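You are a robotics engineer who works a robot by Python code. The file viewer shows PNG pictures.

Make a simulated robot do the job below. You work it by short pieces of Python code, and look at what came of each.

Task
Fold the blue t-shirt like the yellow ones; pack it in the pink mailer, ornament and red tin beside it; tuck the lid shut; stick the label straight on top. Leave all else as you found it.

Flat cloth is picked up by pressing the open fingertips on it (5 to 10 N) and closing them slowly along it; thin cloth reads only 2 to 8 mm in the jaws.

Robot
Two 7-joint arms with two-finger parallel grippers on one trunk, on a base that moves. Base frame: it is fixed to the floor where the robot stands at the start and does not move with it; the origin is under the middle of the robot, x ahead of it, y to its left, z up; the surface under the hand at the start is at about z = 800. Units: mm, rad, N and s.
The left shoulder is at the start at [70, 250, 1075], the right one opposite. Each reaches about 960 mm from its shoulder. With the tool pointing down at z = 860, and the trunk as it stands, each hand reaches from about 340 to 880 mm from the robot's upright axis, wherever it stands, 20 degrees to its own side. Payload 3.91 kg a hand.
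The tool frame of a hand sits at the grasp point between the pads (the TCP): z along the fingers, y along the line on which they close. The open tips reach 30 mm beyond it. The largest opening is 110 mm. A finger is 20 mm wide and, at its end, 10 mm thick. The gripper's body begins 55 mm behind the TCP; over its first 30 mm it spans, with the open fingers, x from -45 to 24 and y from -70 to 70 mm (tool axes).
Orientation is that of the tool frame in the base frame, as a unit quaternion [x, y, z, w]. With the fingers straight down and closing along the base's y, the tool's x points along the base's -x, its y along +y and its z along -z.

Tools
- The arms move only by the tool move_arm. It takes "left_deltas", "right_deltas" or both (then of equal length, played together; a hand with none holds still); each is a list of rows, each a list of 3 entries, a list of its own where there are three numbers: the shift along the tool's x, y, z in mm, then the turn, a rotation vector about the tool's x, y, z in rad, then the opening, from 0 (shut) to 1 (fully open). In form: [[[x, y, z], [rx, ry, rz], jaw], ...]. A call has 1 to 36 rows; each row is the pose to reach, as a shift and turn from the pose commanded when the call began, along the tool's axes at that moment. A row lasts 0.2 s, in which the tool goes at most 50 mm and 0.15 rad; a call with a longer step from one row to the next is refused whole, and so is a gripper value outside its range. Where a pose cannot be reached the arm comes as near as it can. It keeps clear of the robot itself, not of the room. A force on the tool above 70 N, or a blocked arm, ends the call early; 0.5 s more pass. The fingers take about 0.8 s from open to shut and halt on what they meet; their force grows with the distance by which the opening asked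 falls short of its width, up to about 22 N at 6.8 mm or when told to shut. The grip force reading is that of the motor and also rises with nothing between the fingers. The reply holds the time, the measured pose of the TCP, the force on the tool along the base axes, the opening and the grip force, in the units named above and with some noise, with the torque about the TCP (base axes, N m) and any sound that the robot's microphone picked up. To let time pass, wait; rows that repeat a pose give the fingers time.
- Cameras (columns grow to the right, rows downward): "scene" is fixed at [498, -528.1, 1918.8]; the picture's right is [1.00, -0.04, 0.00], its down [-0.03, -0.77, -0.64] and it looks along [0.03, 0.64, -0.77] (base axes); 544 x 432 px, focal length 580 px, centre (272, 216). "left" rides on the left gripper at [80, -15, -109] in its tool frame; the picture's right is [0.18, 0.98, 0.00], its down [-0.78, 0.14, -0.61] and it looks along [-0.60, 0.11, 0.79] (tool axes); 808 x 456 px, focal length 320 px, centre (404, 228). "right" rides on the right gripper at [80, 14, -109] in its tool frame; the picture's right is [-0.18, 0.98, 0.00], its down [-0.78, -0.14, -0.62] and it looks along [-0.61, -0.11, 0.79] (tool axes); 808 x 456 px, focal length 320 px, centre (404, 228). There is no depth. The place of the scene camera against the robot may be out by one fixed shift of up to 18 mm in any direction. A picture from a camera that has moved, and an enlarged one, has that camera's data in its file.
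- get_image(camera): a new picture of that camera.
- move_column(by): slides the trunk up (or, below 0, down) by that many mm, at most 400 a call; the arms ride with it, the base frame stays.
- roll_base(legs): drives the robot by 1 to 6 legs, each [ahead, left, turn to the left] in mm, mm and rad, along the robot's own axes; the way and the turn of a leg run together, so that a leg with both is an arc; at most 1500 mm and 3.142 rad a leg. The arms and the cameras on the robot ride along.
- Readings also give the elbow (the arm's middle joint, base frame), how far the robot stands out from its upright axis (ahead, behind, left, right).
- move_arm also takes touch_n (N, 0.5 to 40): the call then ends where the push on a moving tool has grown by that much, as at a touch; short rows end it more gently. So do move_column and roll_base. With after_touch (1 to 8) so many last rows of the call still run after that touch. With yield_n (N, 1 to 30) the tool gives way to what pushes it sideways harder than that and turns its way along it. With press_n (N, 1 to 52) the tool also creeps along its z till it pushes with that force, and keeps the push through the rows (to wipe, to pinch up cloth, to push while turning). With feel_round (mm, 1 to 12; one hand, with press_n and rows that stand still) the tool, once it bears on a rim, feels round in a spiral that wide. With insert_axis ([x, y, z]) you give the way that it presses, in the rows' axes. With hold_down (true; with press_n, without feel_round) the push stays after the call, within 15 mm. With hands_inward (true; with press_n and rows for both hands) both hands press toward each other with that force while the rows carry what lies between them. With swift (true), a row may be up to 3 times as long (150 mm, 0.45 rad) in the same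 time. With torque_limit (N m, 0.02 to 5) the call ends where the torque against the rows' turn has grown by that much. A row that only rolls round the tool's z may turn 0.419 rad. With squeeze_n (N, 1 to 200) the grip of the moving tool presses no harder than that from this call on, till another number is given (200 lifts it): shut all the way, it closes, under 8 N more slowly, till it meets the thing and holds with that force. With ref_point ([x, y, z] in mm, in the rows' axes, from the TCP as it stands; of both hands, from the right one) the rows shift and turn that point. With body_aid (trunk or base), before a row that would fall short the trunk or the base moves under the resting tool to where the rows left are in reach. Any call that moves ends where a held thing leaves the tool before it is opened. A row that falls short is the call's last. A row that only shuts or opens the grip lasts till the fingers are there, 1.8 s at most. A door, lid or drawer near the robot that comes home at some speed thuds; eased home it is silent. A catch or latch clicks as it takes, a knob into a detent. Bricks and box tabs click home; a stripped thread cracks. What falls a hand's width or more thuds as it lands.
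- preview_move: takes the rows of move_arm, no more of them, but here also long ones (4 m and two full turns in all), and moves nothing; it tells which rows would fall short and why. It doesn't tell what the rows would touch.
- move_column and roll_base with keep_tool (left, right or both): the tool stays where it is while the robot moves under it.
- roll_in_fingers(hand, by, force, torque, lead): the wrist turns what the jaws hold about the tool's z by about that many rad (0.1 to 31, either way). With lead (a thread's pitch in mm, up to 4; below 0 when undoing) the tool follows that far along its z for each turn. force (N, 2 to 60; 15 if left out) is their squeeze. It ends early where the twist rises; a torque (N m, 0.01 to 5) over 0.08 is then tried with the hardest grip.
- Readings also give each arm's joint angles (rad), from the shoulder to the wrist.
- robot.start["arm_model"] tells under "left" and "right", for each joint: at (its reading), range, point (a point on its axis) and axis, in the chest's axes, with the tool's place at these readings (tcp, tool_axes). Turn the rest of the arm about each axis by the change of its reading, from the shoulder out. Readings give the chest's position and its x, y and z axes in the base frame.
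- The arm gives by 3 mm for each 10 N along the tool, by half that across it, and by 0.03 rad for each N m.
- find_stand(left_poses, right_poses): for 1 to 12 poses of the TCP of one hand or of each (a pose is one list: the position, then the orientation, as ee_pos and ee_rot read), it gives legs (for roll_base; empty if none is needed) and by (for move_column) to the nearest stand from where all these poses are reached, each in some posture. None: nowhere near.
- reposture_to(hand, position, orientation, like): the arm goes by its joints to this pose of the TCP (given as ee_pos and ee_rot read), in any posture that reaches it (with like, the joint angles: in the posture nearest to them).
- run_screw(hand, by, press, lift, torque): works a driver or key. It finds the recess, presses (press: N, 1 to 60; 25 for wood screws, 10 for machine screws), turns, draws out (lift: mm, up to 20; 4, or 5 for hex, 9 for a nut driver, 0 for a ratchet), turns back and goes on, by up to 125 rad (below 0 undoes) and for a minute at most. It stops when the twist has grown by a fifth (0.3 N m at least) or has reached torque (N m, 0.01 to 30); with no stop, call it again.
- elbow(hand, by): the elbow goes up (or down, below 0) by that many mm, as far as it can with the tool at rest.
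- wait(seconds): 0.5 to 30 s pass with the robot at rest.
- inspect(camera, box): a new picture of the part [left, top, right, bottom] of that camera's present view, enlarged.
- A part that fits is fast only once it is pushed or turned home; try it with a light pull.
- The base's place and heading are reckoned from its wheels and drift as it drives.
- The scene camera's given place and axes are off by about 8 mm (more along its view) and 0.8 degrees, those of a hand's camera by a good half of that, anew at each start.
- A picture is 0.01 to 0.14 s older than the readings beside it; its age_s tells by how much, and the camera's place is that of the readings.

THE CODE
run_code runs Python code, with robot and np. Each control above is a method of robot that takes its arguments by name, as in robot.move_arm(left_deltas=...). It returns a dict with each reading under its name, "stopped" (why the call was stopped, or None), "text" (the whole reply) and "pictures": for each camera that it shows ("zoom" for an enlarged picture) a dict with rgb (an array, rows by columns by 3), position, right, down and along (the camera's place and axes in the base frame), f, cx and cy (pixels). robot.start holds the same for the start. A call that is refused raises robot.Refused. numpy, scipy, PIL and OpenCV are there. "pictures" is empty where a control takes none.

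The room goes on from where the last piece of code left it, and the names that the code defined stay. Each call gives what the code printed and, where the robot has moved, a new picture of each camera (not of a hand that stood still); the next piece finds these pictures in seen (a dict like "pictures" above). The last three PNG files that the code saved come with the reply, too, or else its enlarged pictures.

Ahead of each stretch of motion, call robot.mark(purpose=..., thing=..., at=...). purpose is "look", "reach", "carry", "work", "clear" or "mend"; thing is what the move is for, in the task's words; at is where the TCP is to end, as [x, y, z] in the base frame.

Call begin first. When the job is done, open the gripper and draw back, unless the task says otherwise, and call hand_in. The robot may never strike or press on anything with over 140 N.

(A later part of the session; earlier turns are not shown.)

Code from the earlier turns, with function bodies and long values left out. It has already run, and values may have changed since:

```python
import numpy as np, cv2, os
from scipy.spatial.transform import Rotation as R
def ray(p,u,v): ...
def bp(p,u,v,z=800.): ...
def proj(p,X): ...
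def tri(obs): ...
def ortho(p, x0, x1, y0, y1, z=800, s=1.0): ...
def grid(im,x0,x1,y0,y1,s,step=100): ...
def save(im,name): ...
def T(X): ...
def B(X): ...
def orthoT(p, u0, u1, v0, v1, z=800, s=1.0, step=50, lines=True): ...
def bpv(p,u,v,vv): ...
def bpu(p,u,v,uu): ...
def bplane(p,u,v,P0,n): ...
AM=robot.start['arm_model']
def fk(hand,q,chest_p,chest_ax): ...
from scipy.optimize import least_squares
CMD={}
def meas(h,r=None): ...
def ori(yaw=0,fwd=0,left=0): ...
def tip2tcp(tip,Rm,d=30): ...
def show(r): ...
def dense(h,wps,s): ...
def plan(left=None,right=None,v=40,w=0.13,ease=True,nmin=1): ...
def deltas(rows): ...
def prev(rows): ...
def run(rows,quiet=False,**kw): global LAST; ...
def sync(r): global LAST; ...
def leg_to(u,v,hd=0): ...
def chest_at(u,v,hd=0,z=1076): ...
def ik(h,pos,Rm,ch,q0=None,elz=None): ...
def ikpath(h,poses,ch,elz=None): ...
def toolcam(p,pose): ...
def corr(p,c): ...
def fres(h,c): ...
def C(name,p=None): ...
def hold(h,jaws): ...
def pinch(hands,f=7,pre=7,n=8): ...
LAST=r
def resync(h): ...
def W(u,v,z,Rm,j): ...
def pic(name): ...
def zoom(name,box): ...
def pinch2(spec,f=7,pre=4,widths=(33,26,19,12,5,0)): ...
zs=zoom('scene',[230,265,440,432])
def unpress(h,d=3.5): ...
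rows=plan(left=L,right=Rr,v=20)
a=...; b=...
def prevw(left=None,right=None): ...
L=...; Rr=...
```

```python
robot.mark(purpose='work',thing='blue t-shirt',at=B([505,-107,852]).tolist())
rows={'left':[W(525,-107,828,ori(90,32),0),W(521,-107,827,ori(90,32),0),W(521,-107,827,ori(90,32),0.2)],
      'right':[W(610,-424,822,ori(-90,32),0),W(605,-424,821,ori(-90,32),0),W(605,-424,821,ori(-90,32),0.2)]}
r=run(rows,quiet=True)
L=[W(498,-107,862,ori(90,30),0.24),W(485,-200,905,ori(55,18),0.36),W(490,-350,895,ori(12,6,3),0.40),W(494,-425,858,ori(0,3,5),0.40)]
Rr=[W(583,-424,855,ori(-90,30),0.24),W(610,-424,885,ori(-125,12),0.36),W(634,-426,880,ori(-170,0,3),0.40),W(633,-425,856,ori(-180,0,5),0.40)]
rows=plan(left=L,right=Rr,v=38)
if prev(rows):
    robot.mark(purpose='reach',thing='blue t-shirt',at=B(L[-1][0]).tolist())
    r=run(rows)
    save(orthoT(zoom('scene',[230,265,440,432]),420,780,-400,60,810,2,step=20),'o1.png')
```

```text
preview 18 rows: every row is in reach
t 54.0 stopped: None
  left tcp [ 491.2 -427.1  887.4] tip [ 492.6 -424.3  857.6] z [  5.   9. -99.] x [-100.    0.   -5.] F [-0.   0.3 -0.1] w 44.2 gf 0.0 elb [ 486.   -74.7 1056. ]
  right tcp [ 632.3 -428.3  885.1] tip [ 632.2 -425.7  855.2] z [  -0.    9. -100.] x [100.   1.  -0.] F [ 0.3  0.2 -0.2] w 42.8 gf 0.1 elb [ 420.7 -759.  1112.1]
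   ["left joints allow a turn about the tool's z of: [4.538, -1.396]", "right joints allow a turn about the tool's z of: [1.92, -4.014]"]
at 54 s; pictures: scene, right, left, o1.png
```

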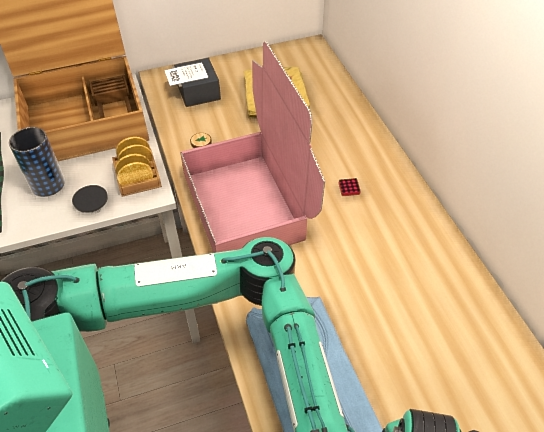

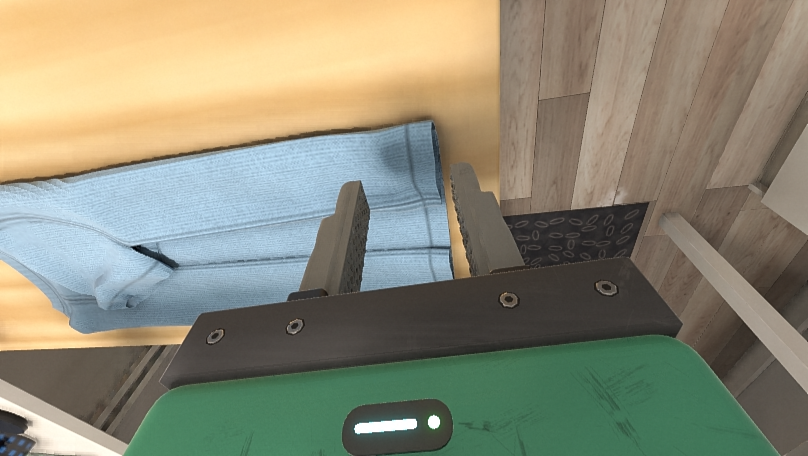

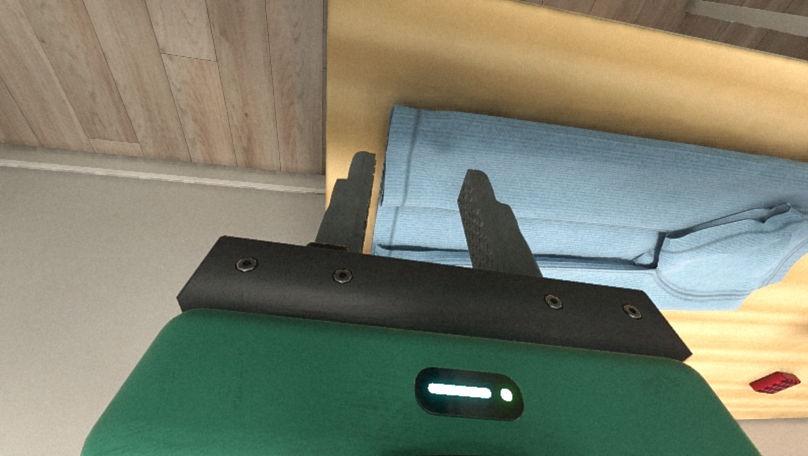

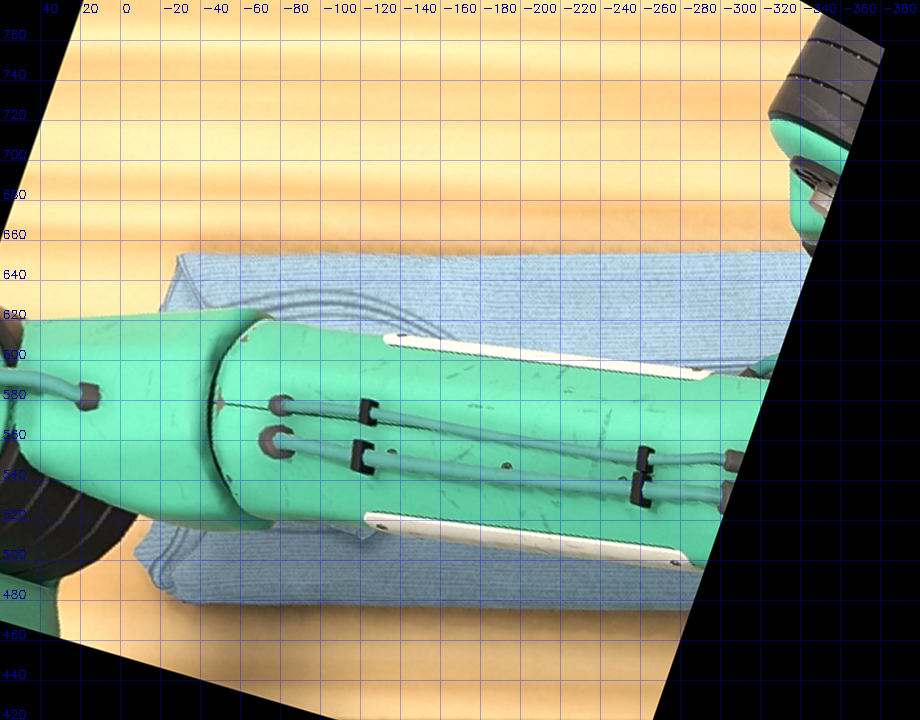

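```python
print(LAST['left_joint angles'],LAST['right_joint angles'],LAST['robot x, y, heading'])
def ik(h,pos,Rm,ch,q0=None,elz=None):
    q0=np.array(q0 if q0 is not None else LAST[h+'_joint angles']);rg=np.array(AM[h]['range'])
    off=np.array(ch[1]).T@np.array([15,0,-5.5])
    def f(q):
        pts,tcp,ax=fk(h,q,*ch)
        e=[tcp+off-B(pos),200*R.from_matrix(ax.T@Rm).as_rotvec(),0.5*(q-q0)]
        if elz is not None: e.append([0.05*(pts[3][2]-elz)])
        return np.concatenate(e)
    s=least_squares(f,np.clip(q0,rg[:,0]+1e-3,rg[:,1]-1e-3),bounds=(rg[:,0],rg[:,1]))
    pts,tcp,ax=fk(h,s.x,*ch)
    return s.x,np.linalg.norm(f(s.x)[:6]),T(pts)
for u0,v0 in ((17,-200),(17,-185),(50,-190)):
    ch=chest_at(u0,v0,0.3);print(u0,v0)
    ikpath('left',[W(494,-425,806,ori(0,3,5),0)[:2]],ch,1060)
    ikpath('right',[W(633,-225,950,ori(-180,0,-5),0)[:2],W(633,-40,835,ori(-180,0,-18),0)[:2]],ch,1080)
a=orthoT(C('left'),440,700,-490,20,812,2,step=20);b=orthoT(C('right'),440,700,-490,20,812,2,step=20)
save(np.vstack([a,b]),'o2.png')
```

```text
[1.527, -0.042, -1.501, 1.651, 1.477, -1.744, 1.681] [1.7, 0.634, -1.716, 1.719, -1.452, 1.407, 1.068] [99.4, -273.0, 0.297]
17 -200
left [ 492.4 -427.6  835.8] err 0.0 q [1.54, -0.28, -1.65, 1.34, 1.51, -1.58, 1.61] elb [ 463.3  -74.8 1059.9] wr [ 467.6 -444.3 1030.6]
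right [ 633.  -222.4  979.9] err 0.0 q [1.57, 0.28, -1.31, 1.5, -1.62, 1.91, 1.21] elb [ 477.3 -535.3 1080.4] wr [ 618.2 -206.  1174.9]
right [633.  -30.7 863.5] err 0.0 q [1.59, -0.3, -1.69, 0.89, -1.59, 1.78, 1.18] elb [ 462.  -306.7 1079.7] wr [ 618.2   27.8 1050. ]
17 -185
left [ 492.4 -427.6  835.8] err 0.0 q [1.54, -0.32, -1.65, 1.28, 1.51, -1.58, 1.6] elb [ 457.9  -74.9 1059.9] wr [ 467.6 -444.3 1030.6]
right [ 633.  -222.4  979.9] err 0.0 q [1.57, 0.31, -1.31, 1.52, -1.62, 1.91, 1.2] elb [ 474.  -533.9 1080.4] wr [ 618.2 -206.  1174.9]
right [633.  -30.7 863.5] err 0.0 q [1.59, -0.26, -1.68, 0.95, -1.6, 1.78, 1.2] elb [ 468.1 -309.5 1079.7] wr [ 618.2   27.8 1050. ]
50 -190
left [ 492.4 -427.6  835.8] err 0.0 q [1.54, -0.31, -1.65, 1.39, 1.51, -1.59, 1.69] elb [ 492.5  -75.7 1059.9] wr [ 467.6 -444.3 1030.6]
right [ 633.  -222.4  979.9] err 0.0 q [1.57, 0.33, -1.31, 1.63, -1.58, 1.91, 1.3] elb [ 505.1 -545.8 1080.4] wr [ 618.2 -206.  1174.9]
right [633.  -30.7 863.5] err 0.0 q [1.59, -0.23, -1.67, 1.08, -1.59, 1.79, 1.3] elb [ 503.8 -323.2 1079.8] wr [ 618.2   27.8 1050. ]
at 54 s; pictures: o2.png
```

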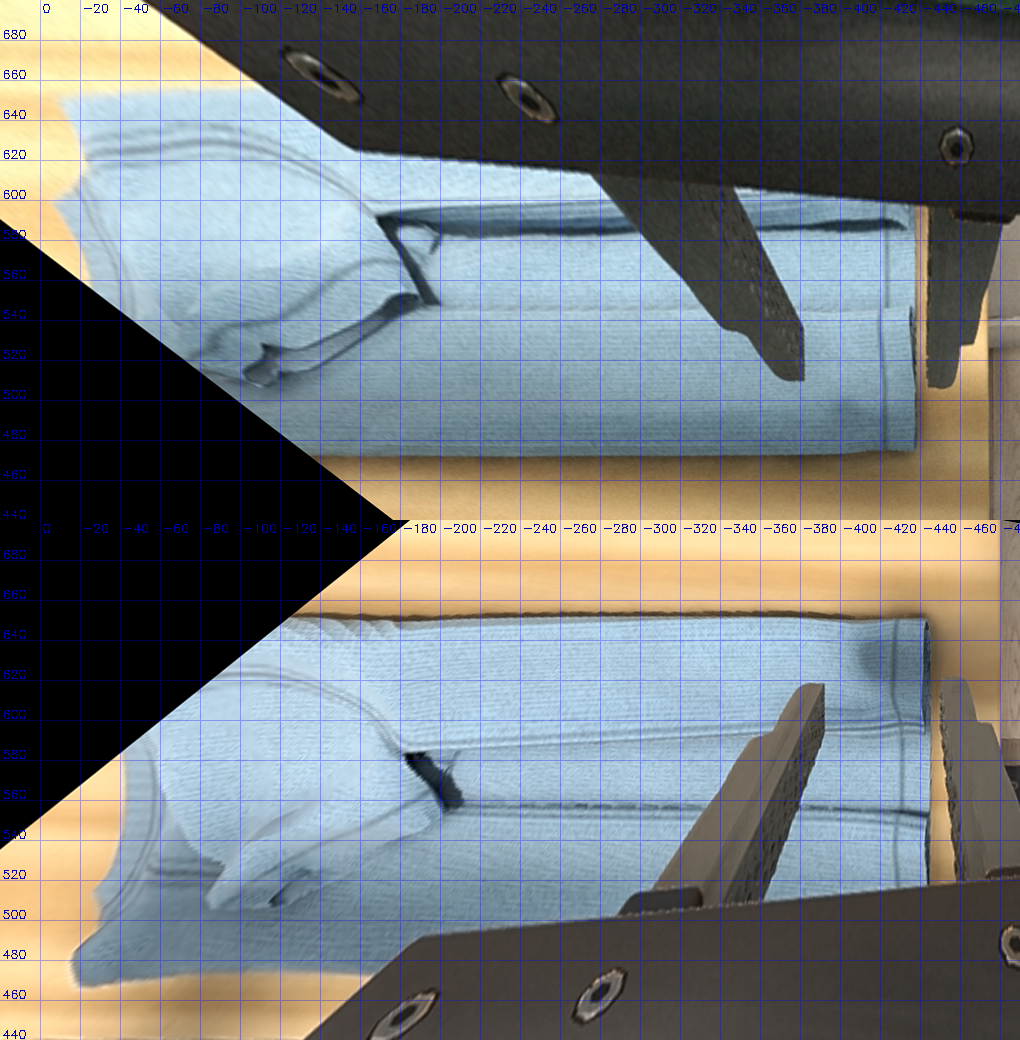

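```python
robot.mark(purpose='reach',thing='blue t-shirt',at=B([492,-430,836]).tolist())
r=robot.roll_base(legs=[[0,95,0]],keep_tool='both');sync(r)
a=orthoT(pic('left'),440,700,-490,-300,812,3,step=10);b=orthoT(pic('right'),440,700,-490,-300,812,3,step=10)
save(np.hstack([a,b]),'o2.png')
L=[W(494,-429,806,ori(0,3,5),0.4),W(494,-330,930,ori(0,3,0),0),W(494,-225,960,ori(0,3,-5),0),W(494,-100,920,ori(0,3,-12),0),W(494,-35,835,ori(0,3,-18),0)]
Rr=[W(631,-436,806,ori(-180,0,5),0.4),W(631,-337,930,ori(-180,0,0),0),W(631,-232,960,ori(-180,0,-5),0),W(631,-107,920,ori(-180,0,-12),0),W(631,-42,835,ori(-180,0,-18),0)]
print(prevw(L,Rr))
```

```text
t 57.0 stopped: None
  left tcp [ 491.4 -430.3  887.2] tip [ 492.8 -427.5  857.4] z [  5.   9. -99.] x [-100.    1.   -5.] F [ 0.4  0.5 -0.2] w 44.2 gf 0.0 elb [ 467.   -75.4 1064. ]
  right tcp [ 632.2 -431.5  884.8] tip [ 632.1 -428.9  854.9] z [  -0.    9. -100.] x [100.   0.  -0.] F [-0.2  0.2 -0.2] w 42.8 gf 0.0 elb [ 372.2 -725.6 1112. ]
  base [  19.6 -195.     0. ] 0.20225495635928625 chest z 1075.6
every row is in reach
at 57 s; pictures: scene, right, left, o2.png
```

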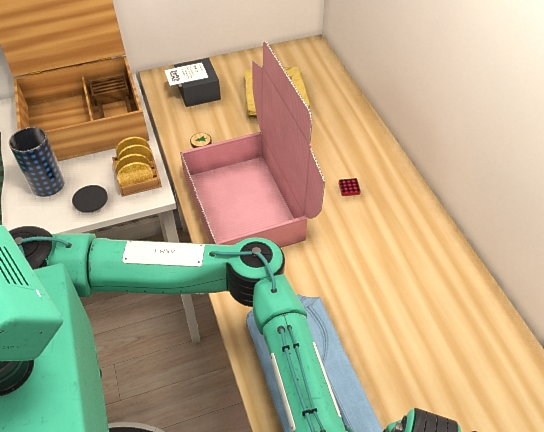

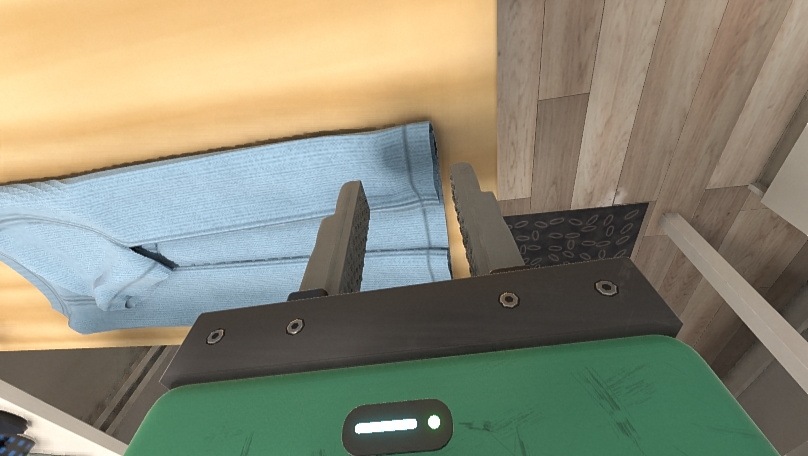

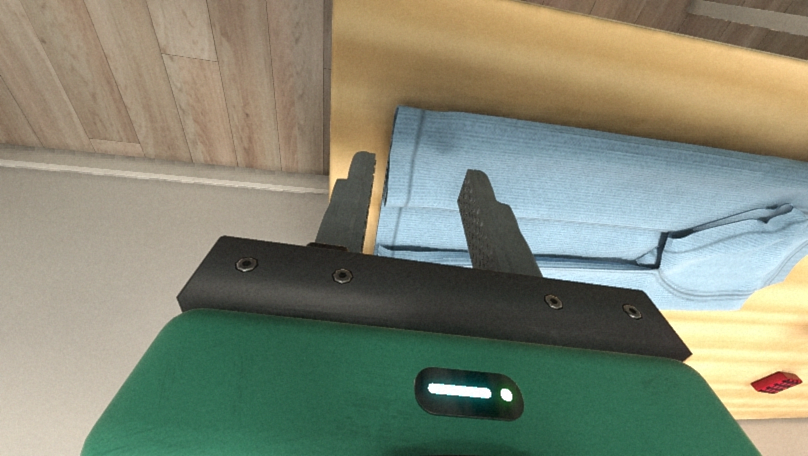

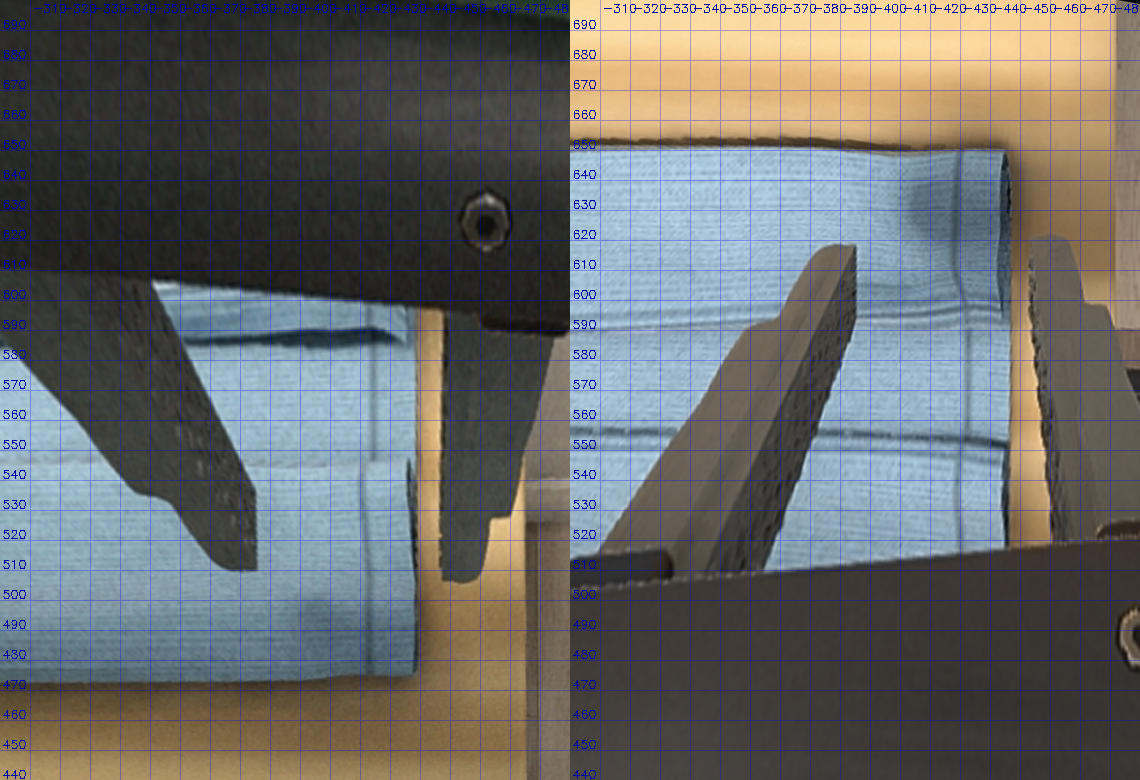

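```python
r=run(plan(left=[W(494,-429,812,ori(0,3,5),0.4)],right=[W(630,-437,810,ori(-180,0,5),0.4)],v=22))
robot.mark(purpose='work',thing='blue t-shirt',at=B([494,-412,838]).tolist())
d=(0,np.cos(np.radians(5)),np.sin(np.radians(5)))
r=pinch2({'left':d,'right':d},f=8,widths=(37,30,23,16,9,0))
a=robot.inspect(camera='right',box=[300,110,520,250]);b=robot.inspect(camera='left',box=[315,100,535,240])
```

```text
t 58.9 stopped: None
  left tcp [ 492.3 -431.4  841.8] tip [ 494.  -428.6  812. ] z [  6.   9. -99.] x [-100.    1.   -6.] F [0.4 0.1 0.2] w 44.2 gf 0.1 elb [ 465.9  -76.1 1039.2]
  right tcp [ 629.3 -438.9  840.2] tip [ 629.3 -436.3  810.3] z [  -0.    9. -100.] x [100.   0.  -0.] F [-0.1  0.1 -0.1] w 42.8 gf 0.2 elb [ 370.1 -729.1 1092.2]
   ["left joints allow a turn about the tool's z of: [4.538, -1.396]", "right joints allow a turn about the tool's z of: [2.094, -3.84]"]
  resync left 7.8 0.008
  resync right 8.1 0.007
t 61.6 stopped: None
  left tcp [ 492.9 -411.4  835.8] tip [ 494.7 -408.7  806. ] z [  6.   9. -99.] x [-100.    0.   -6.] F [ 0.9 -1.6  6.9] w 5.0 gf 14.2 elb [ 471.9  -56.  1033.1]
  right tcp [ 628.6 -418.3  833.8] tip [ 628.8 -415.7  803.9] z [   1.    9. -100.] x [100.  -0.   1.] F [-0.  -2.1  8.2] w 4.0 gf 22.1 elb [ 381.8 -718.1 1087.9]
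   ["left joints allow a turn about the tool's z of: [4.538, -1.396]", "right joints allow a turn about the tool's z of: [2.094, -3.84]"]
at 62 s; pictures: scene, right, left, 100_zoom.png, 101_zoom.png
```

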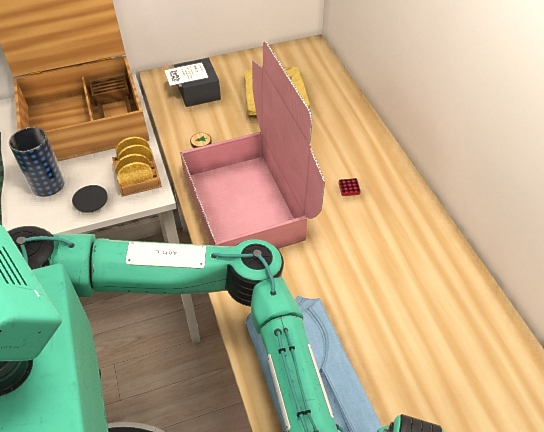

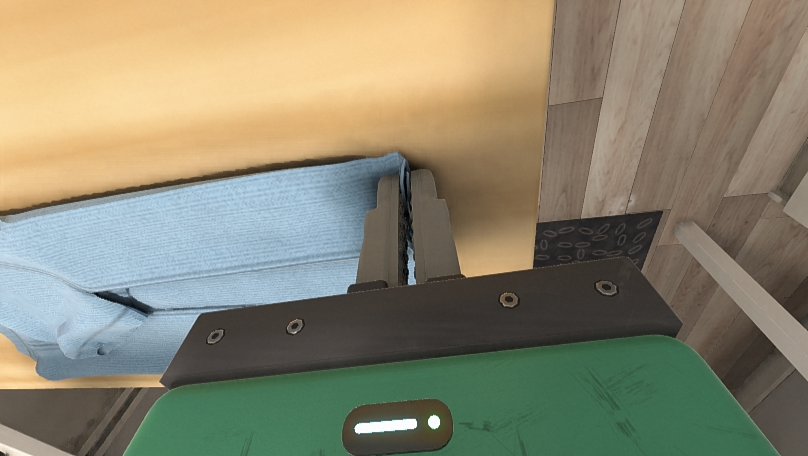

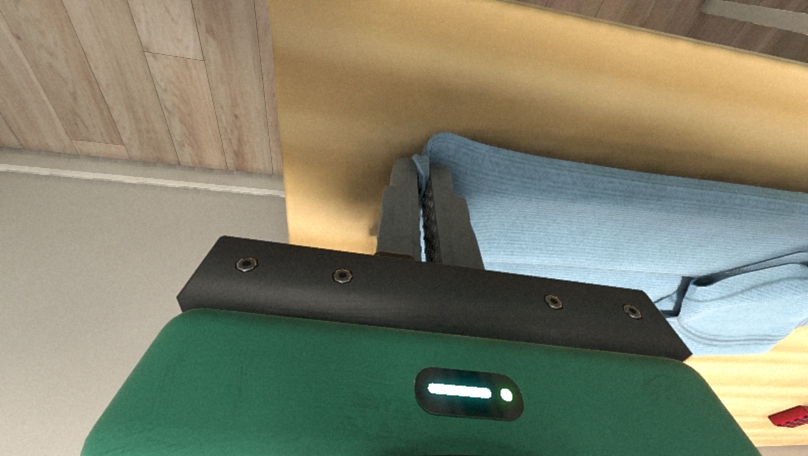

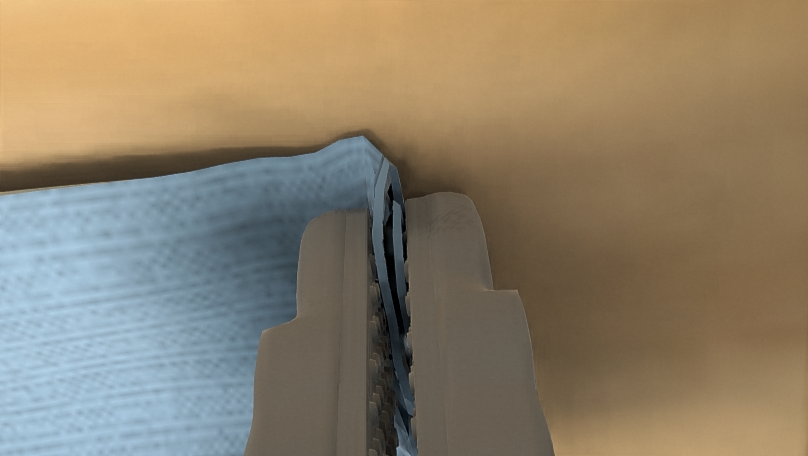

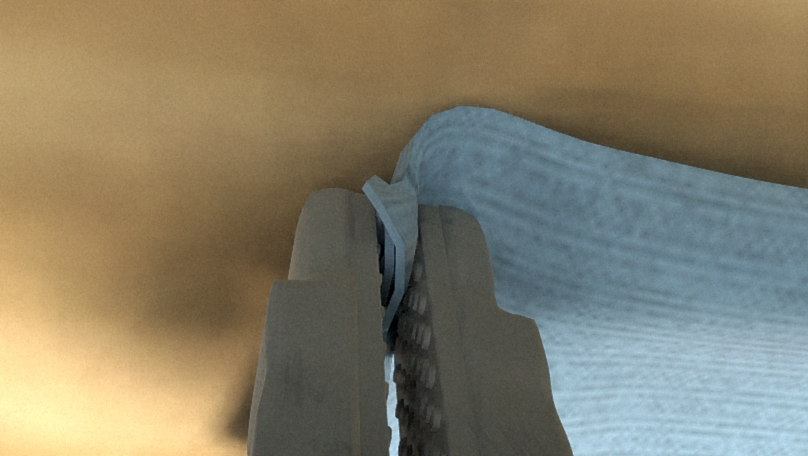

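```python
unpress('left',3);unpress('right',3.5)
L=[W(494,-408,816,ori(0,3,5),0)];Rr=[W(630,-416,814,ori(-180,0,5),0)]
for a in (25,55,90,125,155,180):
    t=np.radians(a);k=a/180
    vv=-223-184*np.cos(t);zz=808+22*k+150*np.sin(t);le=5-25*k
    L.append(W(494,vv,zz,ori(0,3,le),0));Rr.append(W(631,vv-8,zz-2,ori(-180,0,le),0))
rows=plan(left=L,right=Rr,v=24)
if prev(rows):
    robot.mark(purpose='work',thing='blue t-shirt',at=B(L[-1][0]).tolist())
    r=run(rows)
    a=orthoT(pic('left'),440,700,-300,60,818,2,step=20);b=orthoT(pic('right'),440,700,-300,60,818,2,step=20)
    save(np.hstack([a,b]),'o2.png')
```

```text
preview 25 rows: every row is in reach
t 67.8 stopped: None
  left tcp [492.8 -27.2 857.3] tip [494.3 -37.6 829.2] z [  5. -35. -94.] x [-100.   -2.   -5.] F [-0.1  0.1  0.4] w 4.5 gf 14.1 elb [317.1 371.5 985.1]
  right tcp [631.8 -35.  856. ] tip [631.8 -45.2 827.8] z [  0. -34. -94.] x [100.   0.  -0.] F [0.1 0.2 0.2] w 4.0 gf 21.6 elb [ 461.9 -304.6 1108. ]
   ["left joints allow a turn about the tool's z of: [4.189, -1.745]", "right joints allow a turn about the tool's z of: [1.92, -4.014]"]
at 68 s; pictures: scene, right, left, o2.png
```

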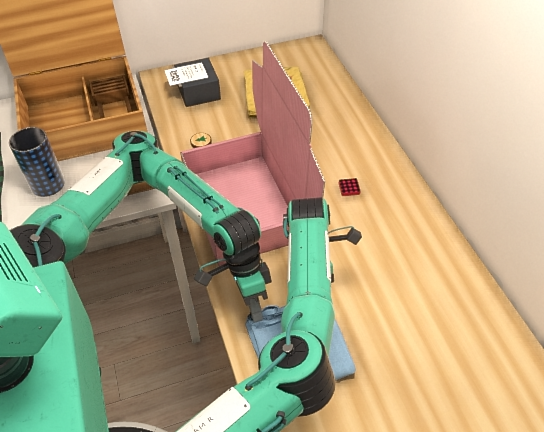

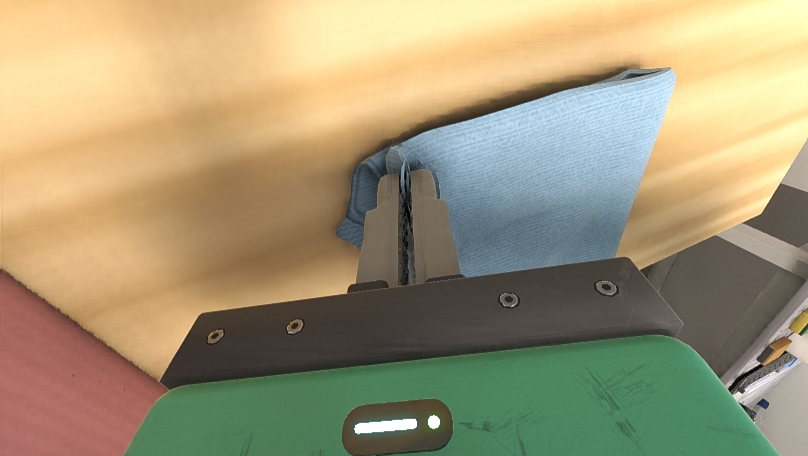

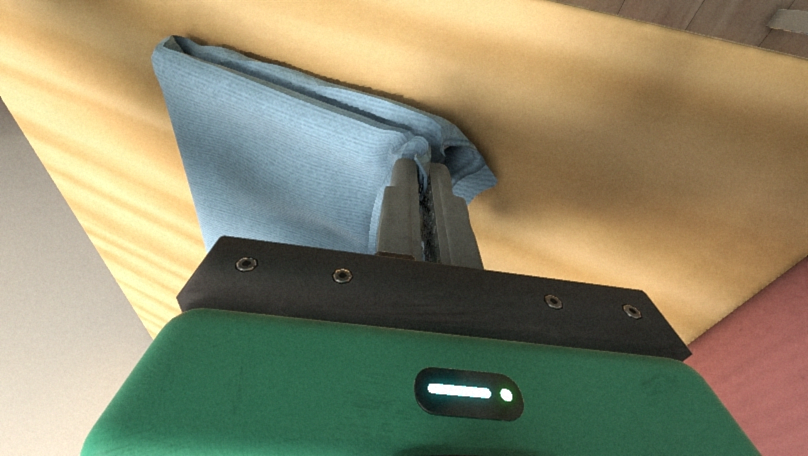

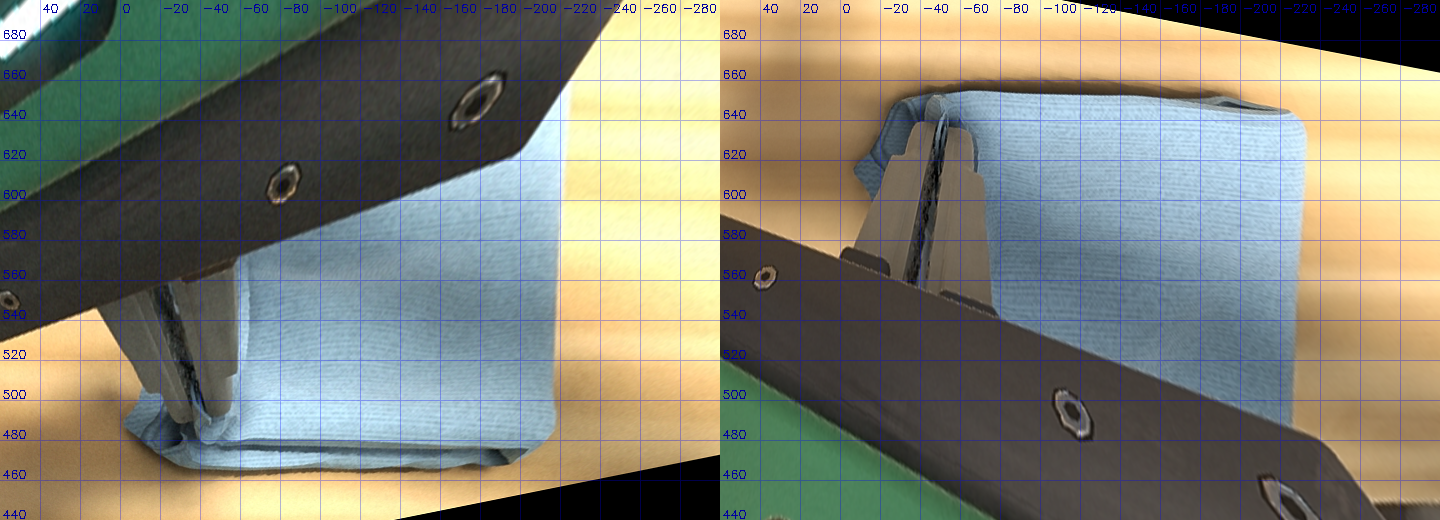

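```python
robot.mark(purpose='work',thing='blue t-shirt',at=B([493,-5,865]).tolist())
rows={'left':[W(494,-35,829,ori(0,3,-20),0),W(494,-33,829,ori(0,3,-20),0),W(494,-25,829,ori(0,3,-18),0.2),W(494,-14,831,ori(0,3,-14),0.26),W(494,-4,836,ori(0,3,-11),0.3)],
      'right':[W(631,-40,827,ori(-180,0,-19),0),W(631,-36,827,ori(-180,0,-18),0),W(631,-28,827,ori(-180,0,-15),0.2),W(631,-17,829,ori(-180,0,-11),0.26),W(631,-8,834,ori(-180,0,-8),0.3)]}
r=run(rows,quiet=True)
L=[W(494,-2,868,ori(0,2,-6),0.35),W(505,-20,895,ori(-25,0,0),0.45),W(580,-36,890,ori(-70,-3,0),0.46),W(637,-38,862,ori(-90,-5,0),0.46)]
Rr=[W(633,-10,868,ori(-180,0,-2),0.35),W(640,-110,895,ori(-165,0,5),0.45),W(642,-205,890,ori(-120,-3,8),0.46),W(640,-211,860,ori(-90,-5,8),0.46)]
rows=plan(left=L,right=Rr,v=36)
if prev(rows):
    robot.mark(purpose='reach',thing='blue t-shirt',at=B(L[-1][0]).tolist())
    r=run(rows)
    a=orthoT(pic('left'),440,700,-300,60,820,2,step=20);b=orthoT(pic('right'),440,700,-300,60,820,2,step=20)
    save(np.hstack([a,b]),'o2.png')
    save(orthoT(zoom('scene',[225,265,405,408]),420,720,-300,60,820,2,step=20),'o1.png')
```

```text
preview 18 rows: every row is in reach
t 73.8 stopped: None
  left tcp [639.9 -37.1 891.7] tip [637.4 -37.1 861.8] z [  -8.   -0. -100.] x [ -0. 100.  -0.] F [ 0.2  0.  -0.3] w 49.5 gf 0.1 elb [ 427.7  263.3 1031. ]
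  right tcp [ 643.9 -215.3  889.4] tip [ 641.3 -211.2  859.8] z [ -9.  14. -99.] x [ 0. 99. 14.] F [-0.   0.2 -0.3] w 50.0 gf 0.1 elb [ 468.8 -570.7 1084.9]
   ["left joints allow a turn about the tool's z of: [2.269, -3.491]", "right joints allow a turn about the tool's z of: [3.491, -2.443]"]
at 74 s; pictures: scene, right, left, o2.png, o1.png
```

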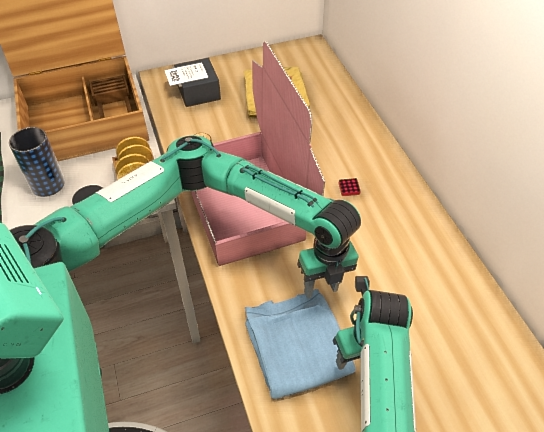

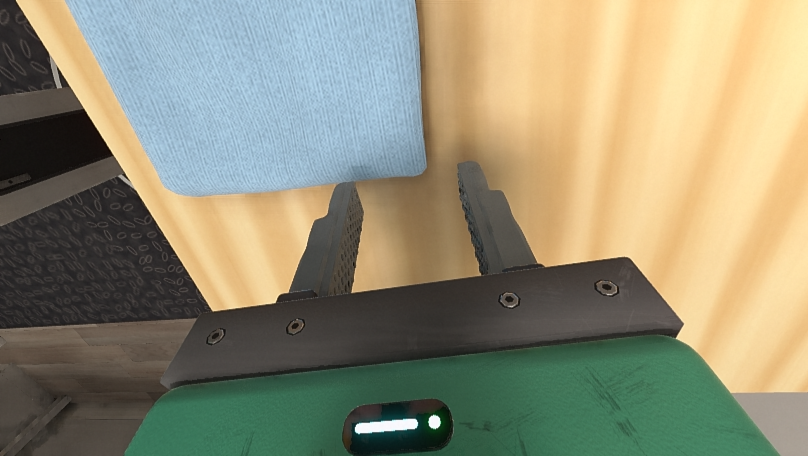

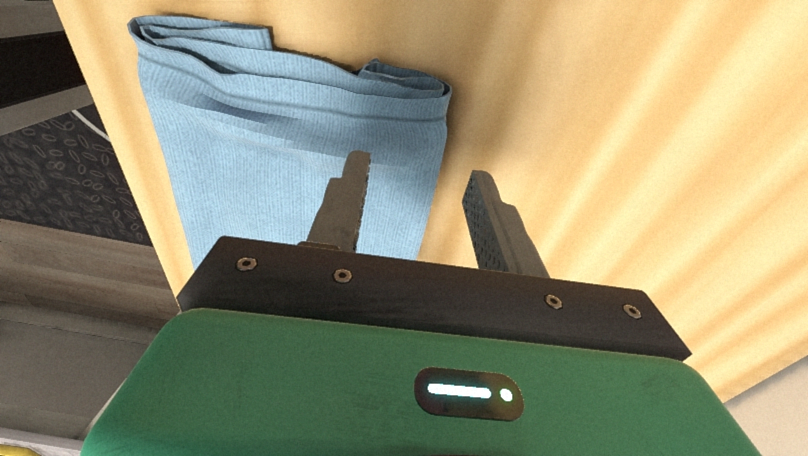

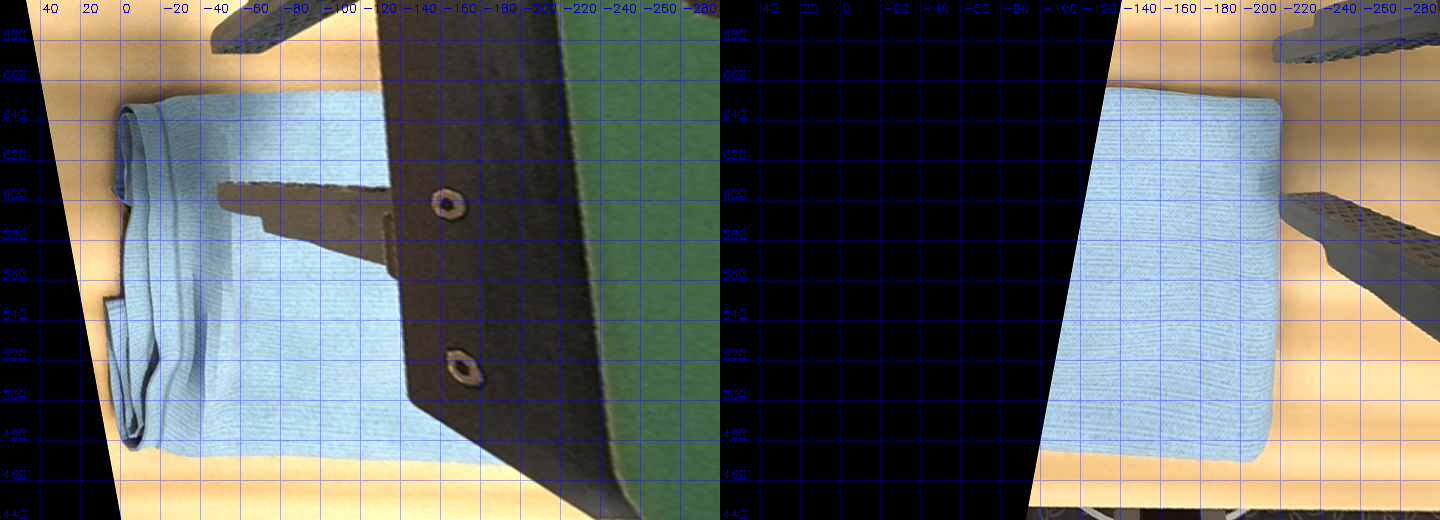

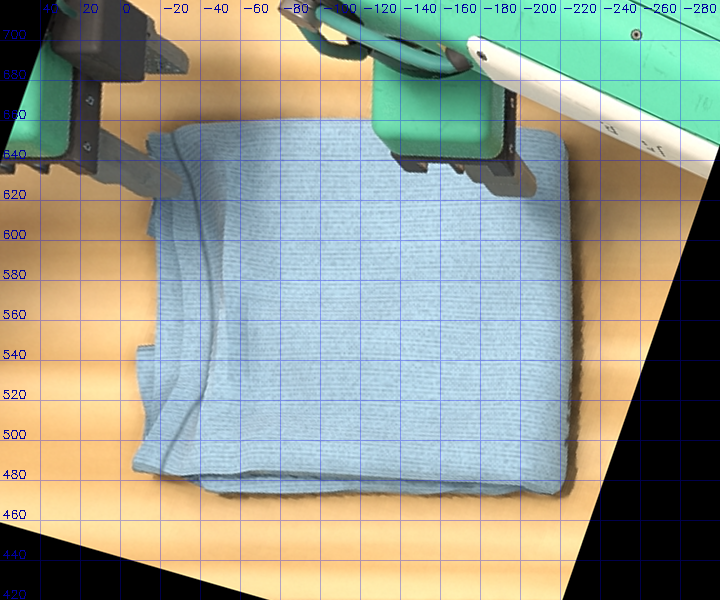

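```python
r=run(plan(left=[W(643,-40,814,ori(-90,-5,0),0.46)],right=[W(640,-203,813,ori(-90,-5,10),0.46)],v=20))
robot.mark(purpose='work',thing='blue t-shirt',at=B([622,-40,838]).tolist())
d=(-np.cos(np.radians(5)),0,np.sin(np.radians(5)))
r=pinch2({'left':d,'right':d},f=9,pre=5,widths=(44,37,30,23,16,0))
a=robot.inspect(camera='right',box=[300,110,520,250]);b=robot.inspect(camera='left',box=[315,100,535,240])
```

```text
t 75.3 stopped: None
  left tcp [645.8 -39.1 844.1] tip [643.3 -39.2 814.2] z [  -8.   -0. -100.] x [ -0. 100.  -0.] F [ 0.3 -0.2  0. ] w 49.5 gf 0.0 elb [ 426.3  259.3 1007.9]
  right tcp [ 643.5 -208.4  843.2] tip [ 640.9 -203.3  813.7] z [ -9.  17. -98.] x [-0. 99. 17.] F [ 0.4 -0.4  1. ] w 50.0 gf 0.0 elb [ 469.7 -567.9 1058.1]
   ["left joints allow a turn about the tool's z of: [2.269, -3.665]", "right joints allow a turn about the tool's z of: [3.491, -2.443]"]
  resync left 6.5 0.009
  resync right 7.4 0.005
t 78.1 stopped: None
  left tcp [622.4 -39.8 839.4] tip [620.  -39.9 809.5] z [  -8.   -0. -100.] x [ -0. 100.  -0.] F [ 2.7 -0.8  8.2] w 8.0 gf 5.9 elb [ 419.3  269.8 1002.1]
  right tcp [ 620.8 -205.9  837.6] tip [ 618.3 -200.6  808.2] z [ -9.  18. -98.] x [ 0. 98. 18.] F [2.3 0.6 7.1] w 8.5 gf 5.5 elb [ 466.  -577.2 1052.8]
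   ["left joints allow a turn about the tool's z of: [2.443, -3.665]", "right joints allow a turn about the tool's z of: [3.491, -2.443]"]
at 78 s; pictures: scene, right, left, 117_zoom.png, 118_zoom.png
```

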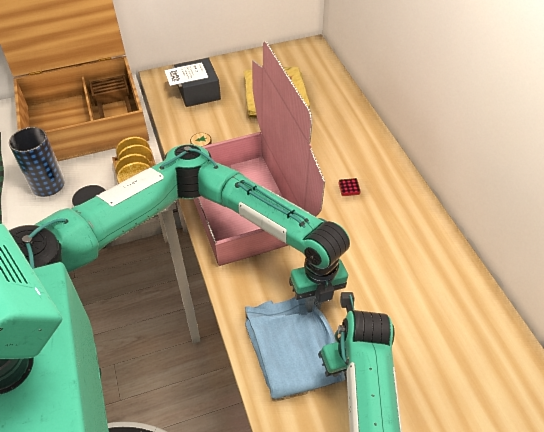

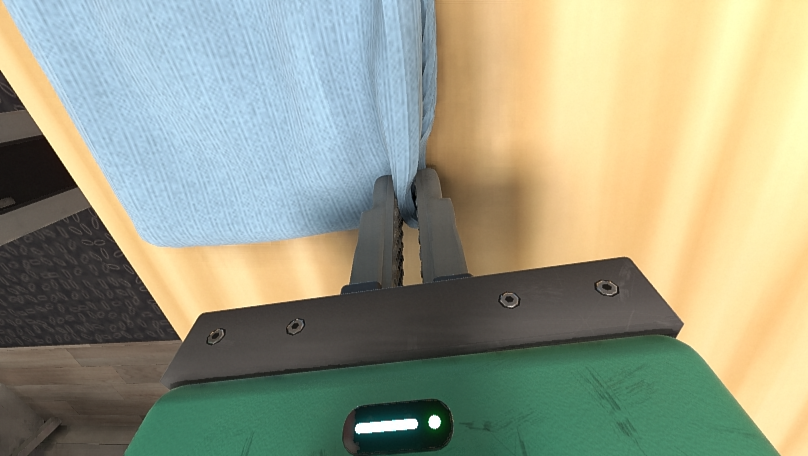

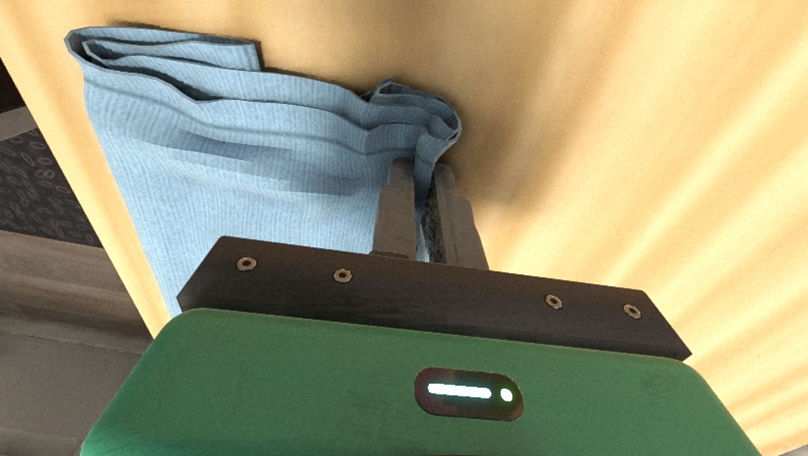

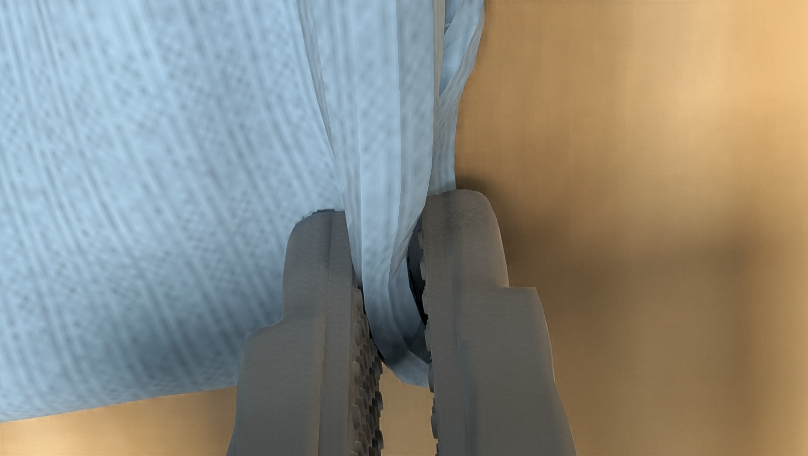

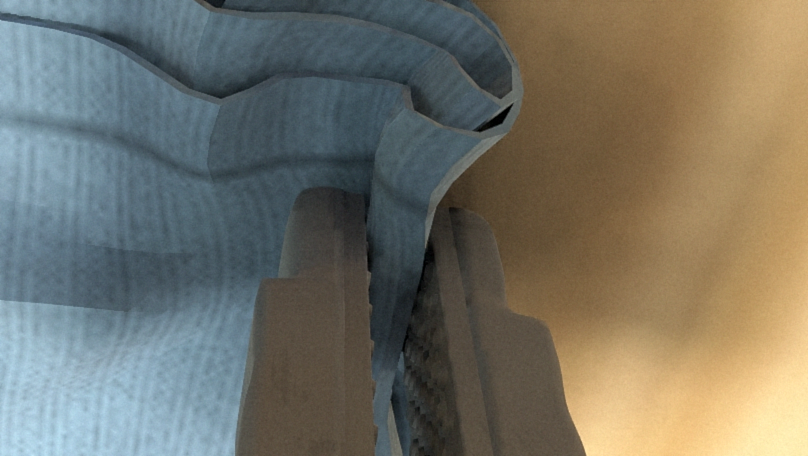

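```python
unpress('left',3);unpress('right',3)
L=[W(620,-40,818,ori(-90,-5,0),0),W(612,-40,862,ori(-90,0,0),0)]
Rr=[W(618,-201,817,ori(-90,-5,10),0),W(610,-202,861,ori(-90,0,10),0)]
robot.mark(purpose='carry',thing='blue t-shirt',at=B(L[-1][0]).tolist())
r=run(plan(left=L,right=Rr,v=12))
a=robot.inspect(camera='right',box=[260,0,560,250]);b=robot.inspect(camera='left',box=[230,0,560,240]);c=robot.inspect(camera='scene',box=[235,270,385,410])
```

```text
t 80.0 stopped: None
  left tcp [612.4 -39.4 891.1] tip [612.5 -39.5 861.1] z [   0.   -0. -100.] x [  0. 100.  -0.] F [ 0.6 -0.6 -0.4] w 7.2 gf 3.4 elb [ 417.2  280.1 1024.1]
  right tcp [ 609.6 -208.1  889.5] tip [ 609.5 -202.9  859.9] z [ -0.  17. -99.] x [-0. 99. 17.] F [-0.2  0.5 -0.7] w 7.5 gf 3.8 elb [ 462.2 -588.8 1084.1]
   ["left joints allow a turn about the tool's z of: [2.443, -3.491]", "right joints allow a turn about the tool's z of: [3.316, -2.618]"]
at 80 s; pictures: scene, right, left, 121_zoom.png, 122_zoom.png, 123_zoom.png
```

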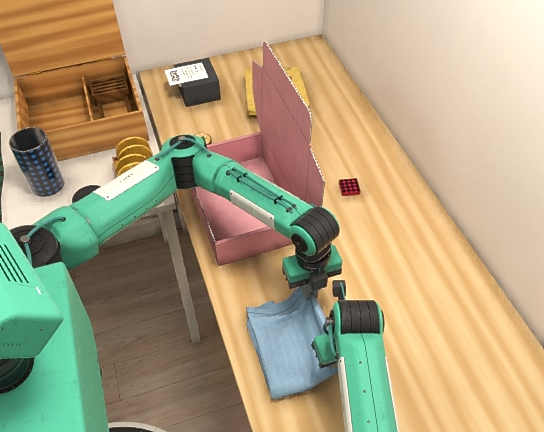

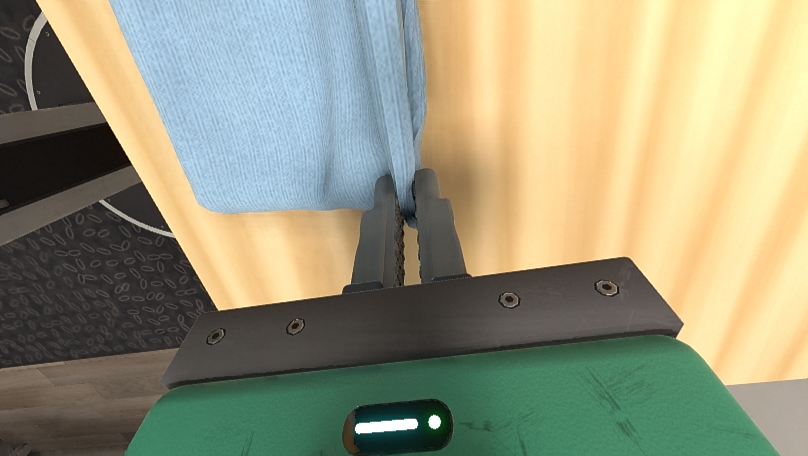

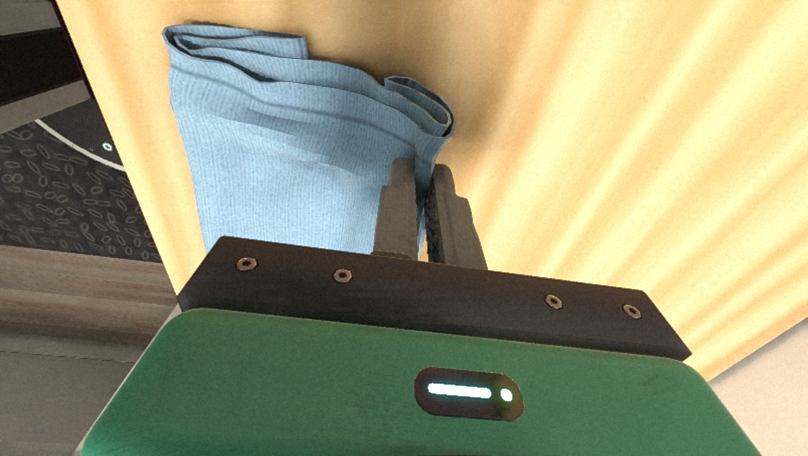

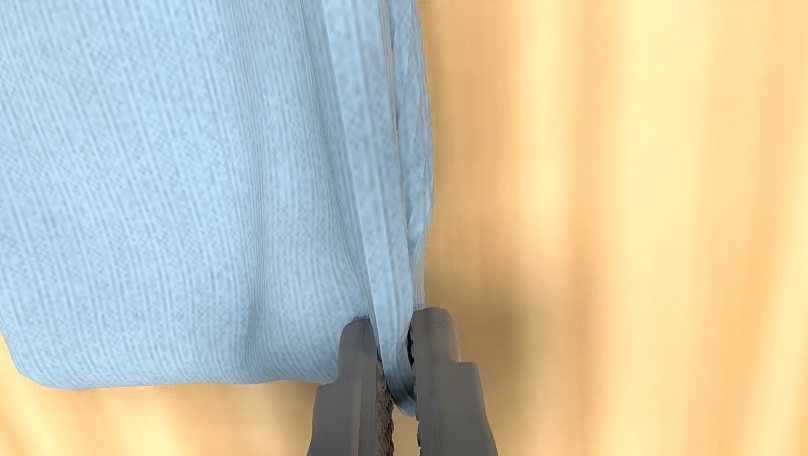

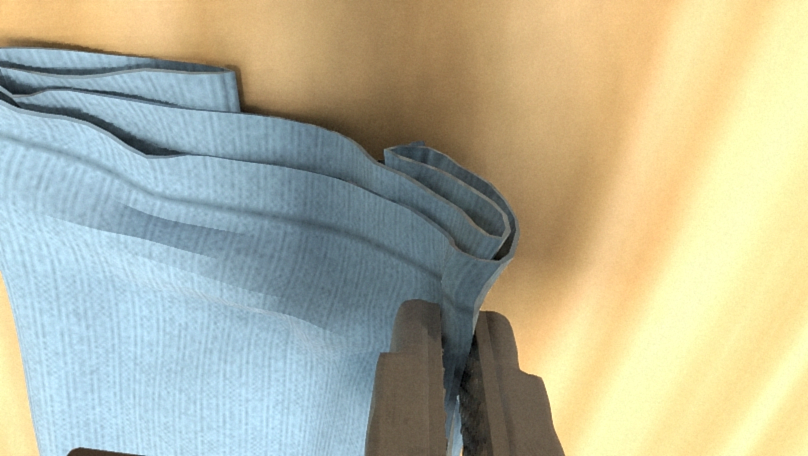

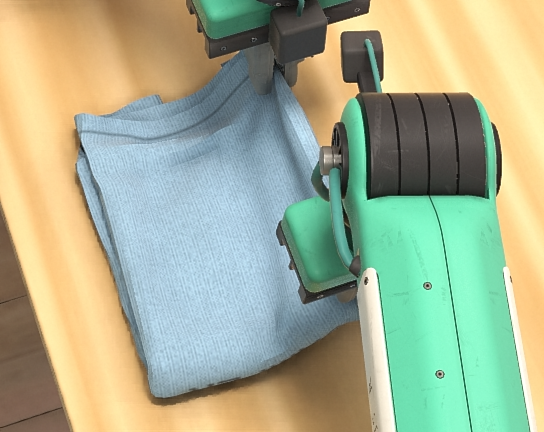

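```python
pl=pic('left');print(proj(pl,B([[650,-30,806],[650,-80,806],[630,-25,806]])))
L=[W(580,-40,925,ori(-90,8,0),0),W(560,-38,990,ori(-90,16,0),0),W(565,-20,1062,ori(-90,24,0),0)]
Rr=[W(578,-203,924,ori(-90,8,10),0),W(558,-201,989,ori(-90,16,10),0),W(563,-183,1061,ori(-90,24,10),0)]
rows=plan(left=L,right=Rr,v=20)
if prev(rows):
    robot.mark(purpose='carry',thing='blue t-shirt',at=B(L[-1][0]).tolist())
    r=run(rows)
    c=robot.inspect(camera='scene',box=[215,230,395,380])
```

```text
[[475.1 131.5]
 [453.8 197.3]
 [446.4 118.2]]
preview 13 rows: every row is in reach
t 83.7 stopped: None
  left tcp [ 552.5  -18.7 1088.4] tip [ 564.7  -18.7 1061. ] z [ 41.  -0. -91.] x [  0. 100.  -0.] F [ 0.2 -0.8 -0.2] w 7.0 gf 4.1 elb [ 376.8  323.4 1148.1]
  right tcp [ 550.1 -188.3 1086.7] tip [ 562.2 -183.6 1059.7] z [ 40.  16. -90.] x [-0. 99. 17.] F [ 0.1  0.6 -0.9] w 7.2 gf 3.5 elb [ 438.2 -585.5 1209.8]
   ["left joints allow a turn about the tool's z of: [2.618, -3.316]", "right joints allow a turn about the tool's z of: [2.967, -2.967]"]
at 84 s; pictures: scene, right, left, 128_zoom.png
```

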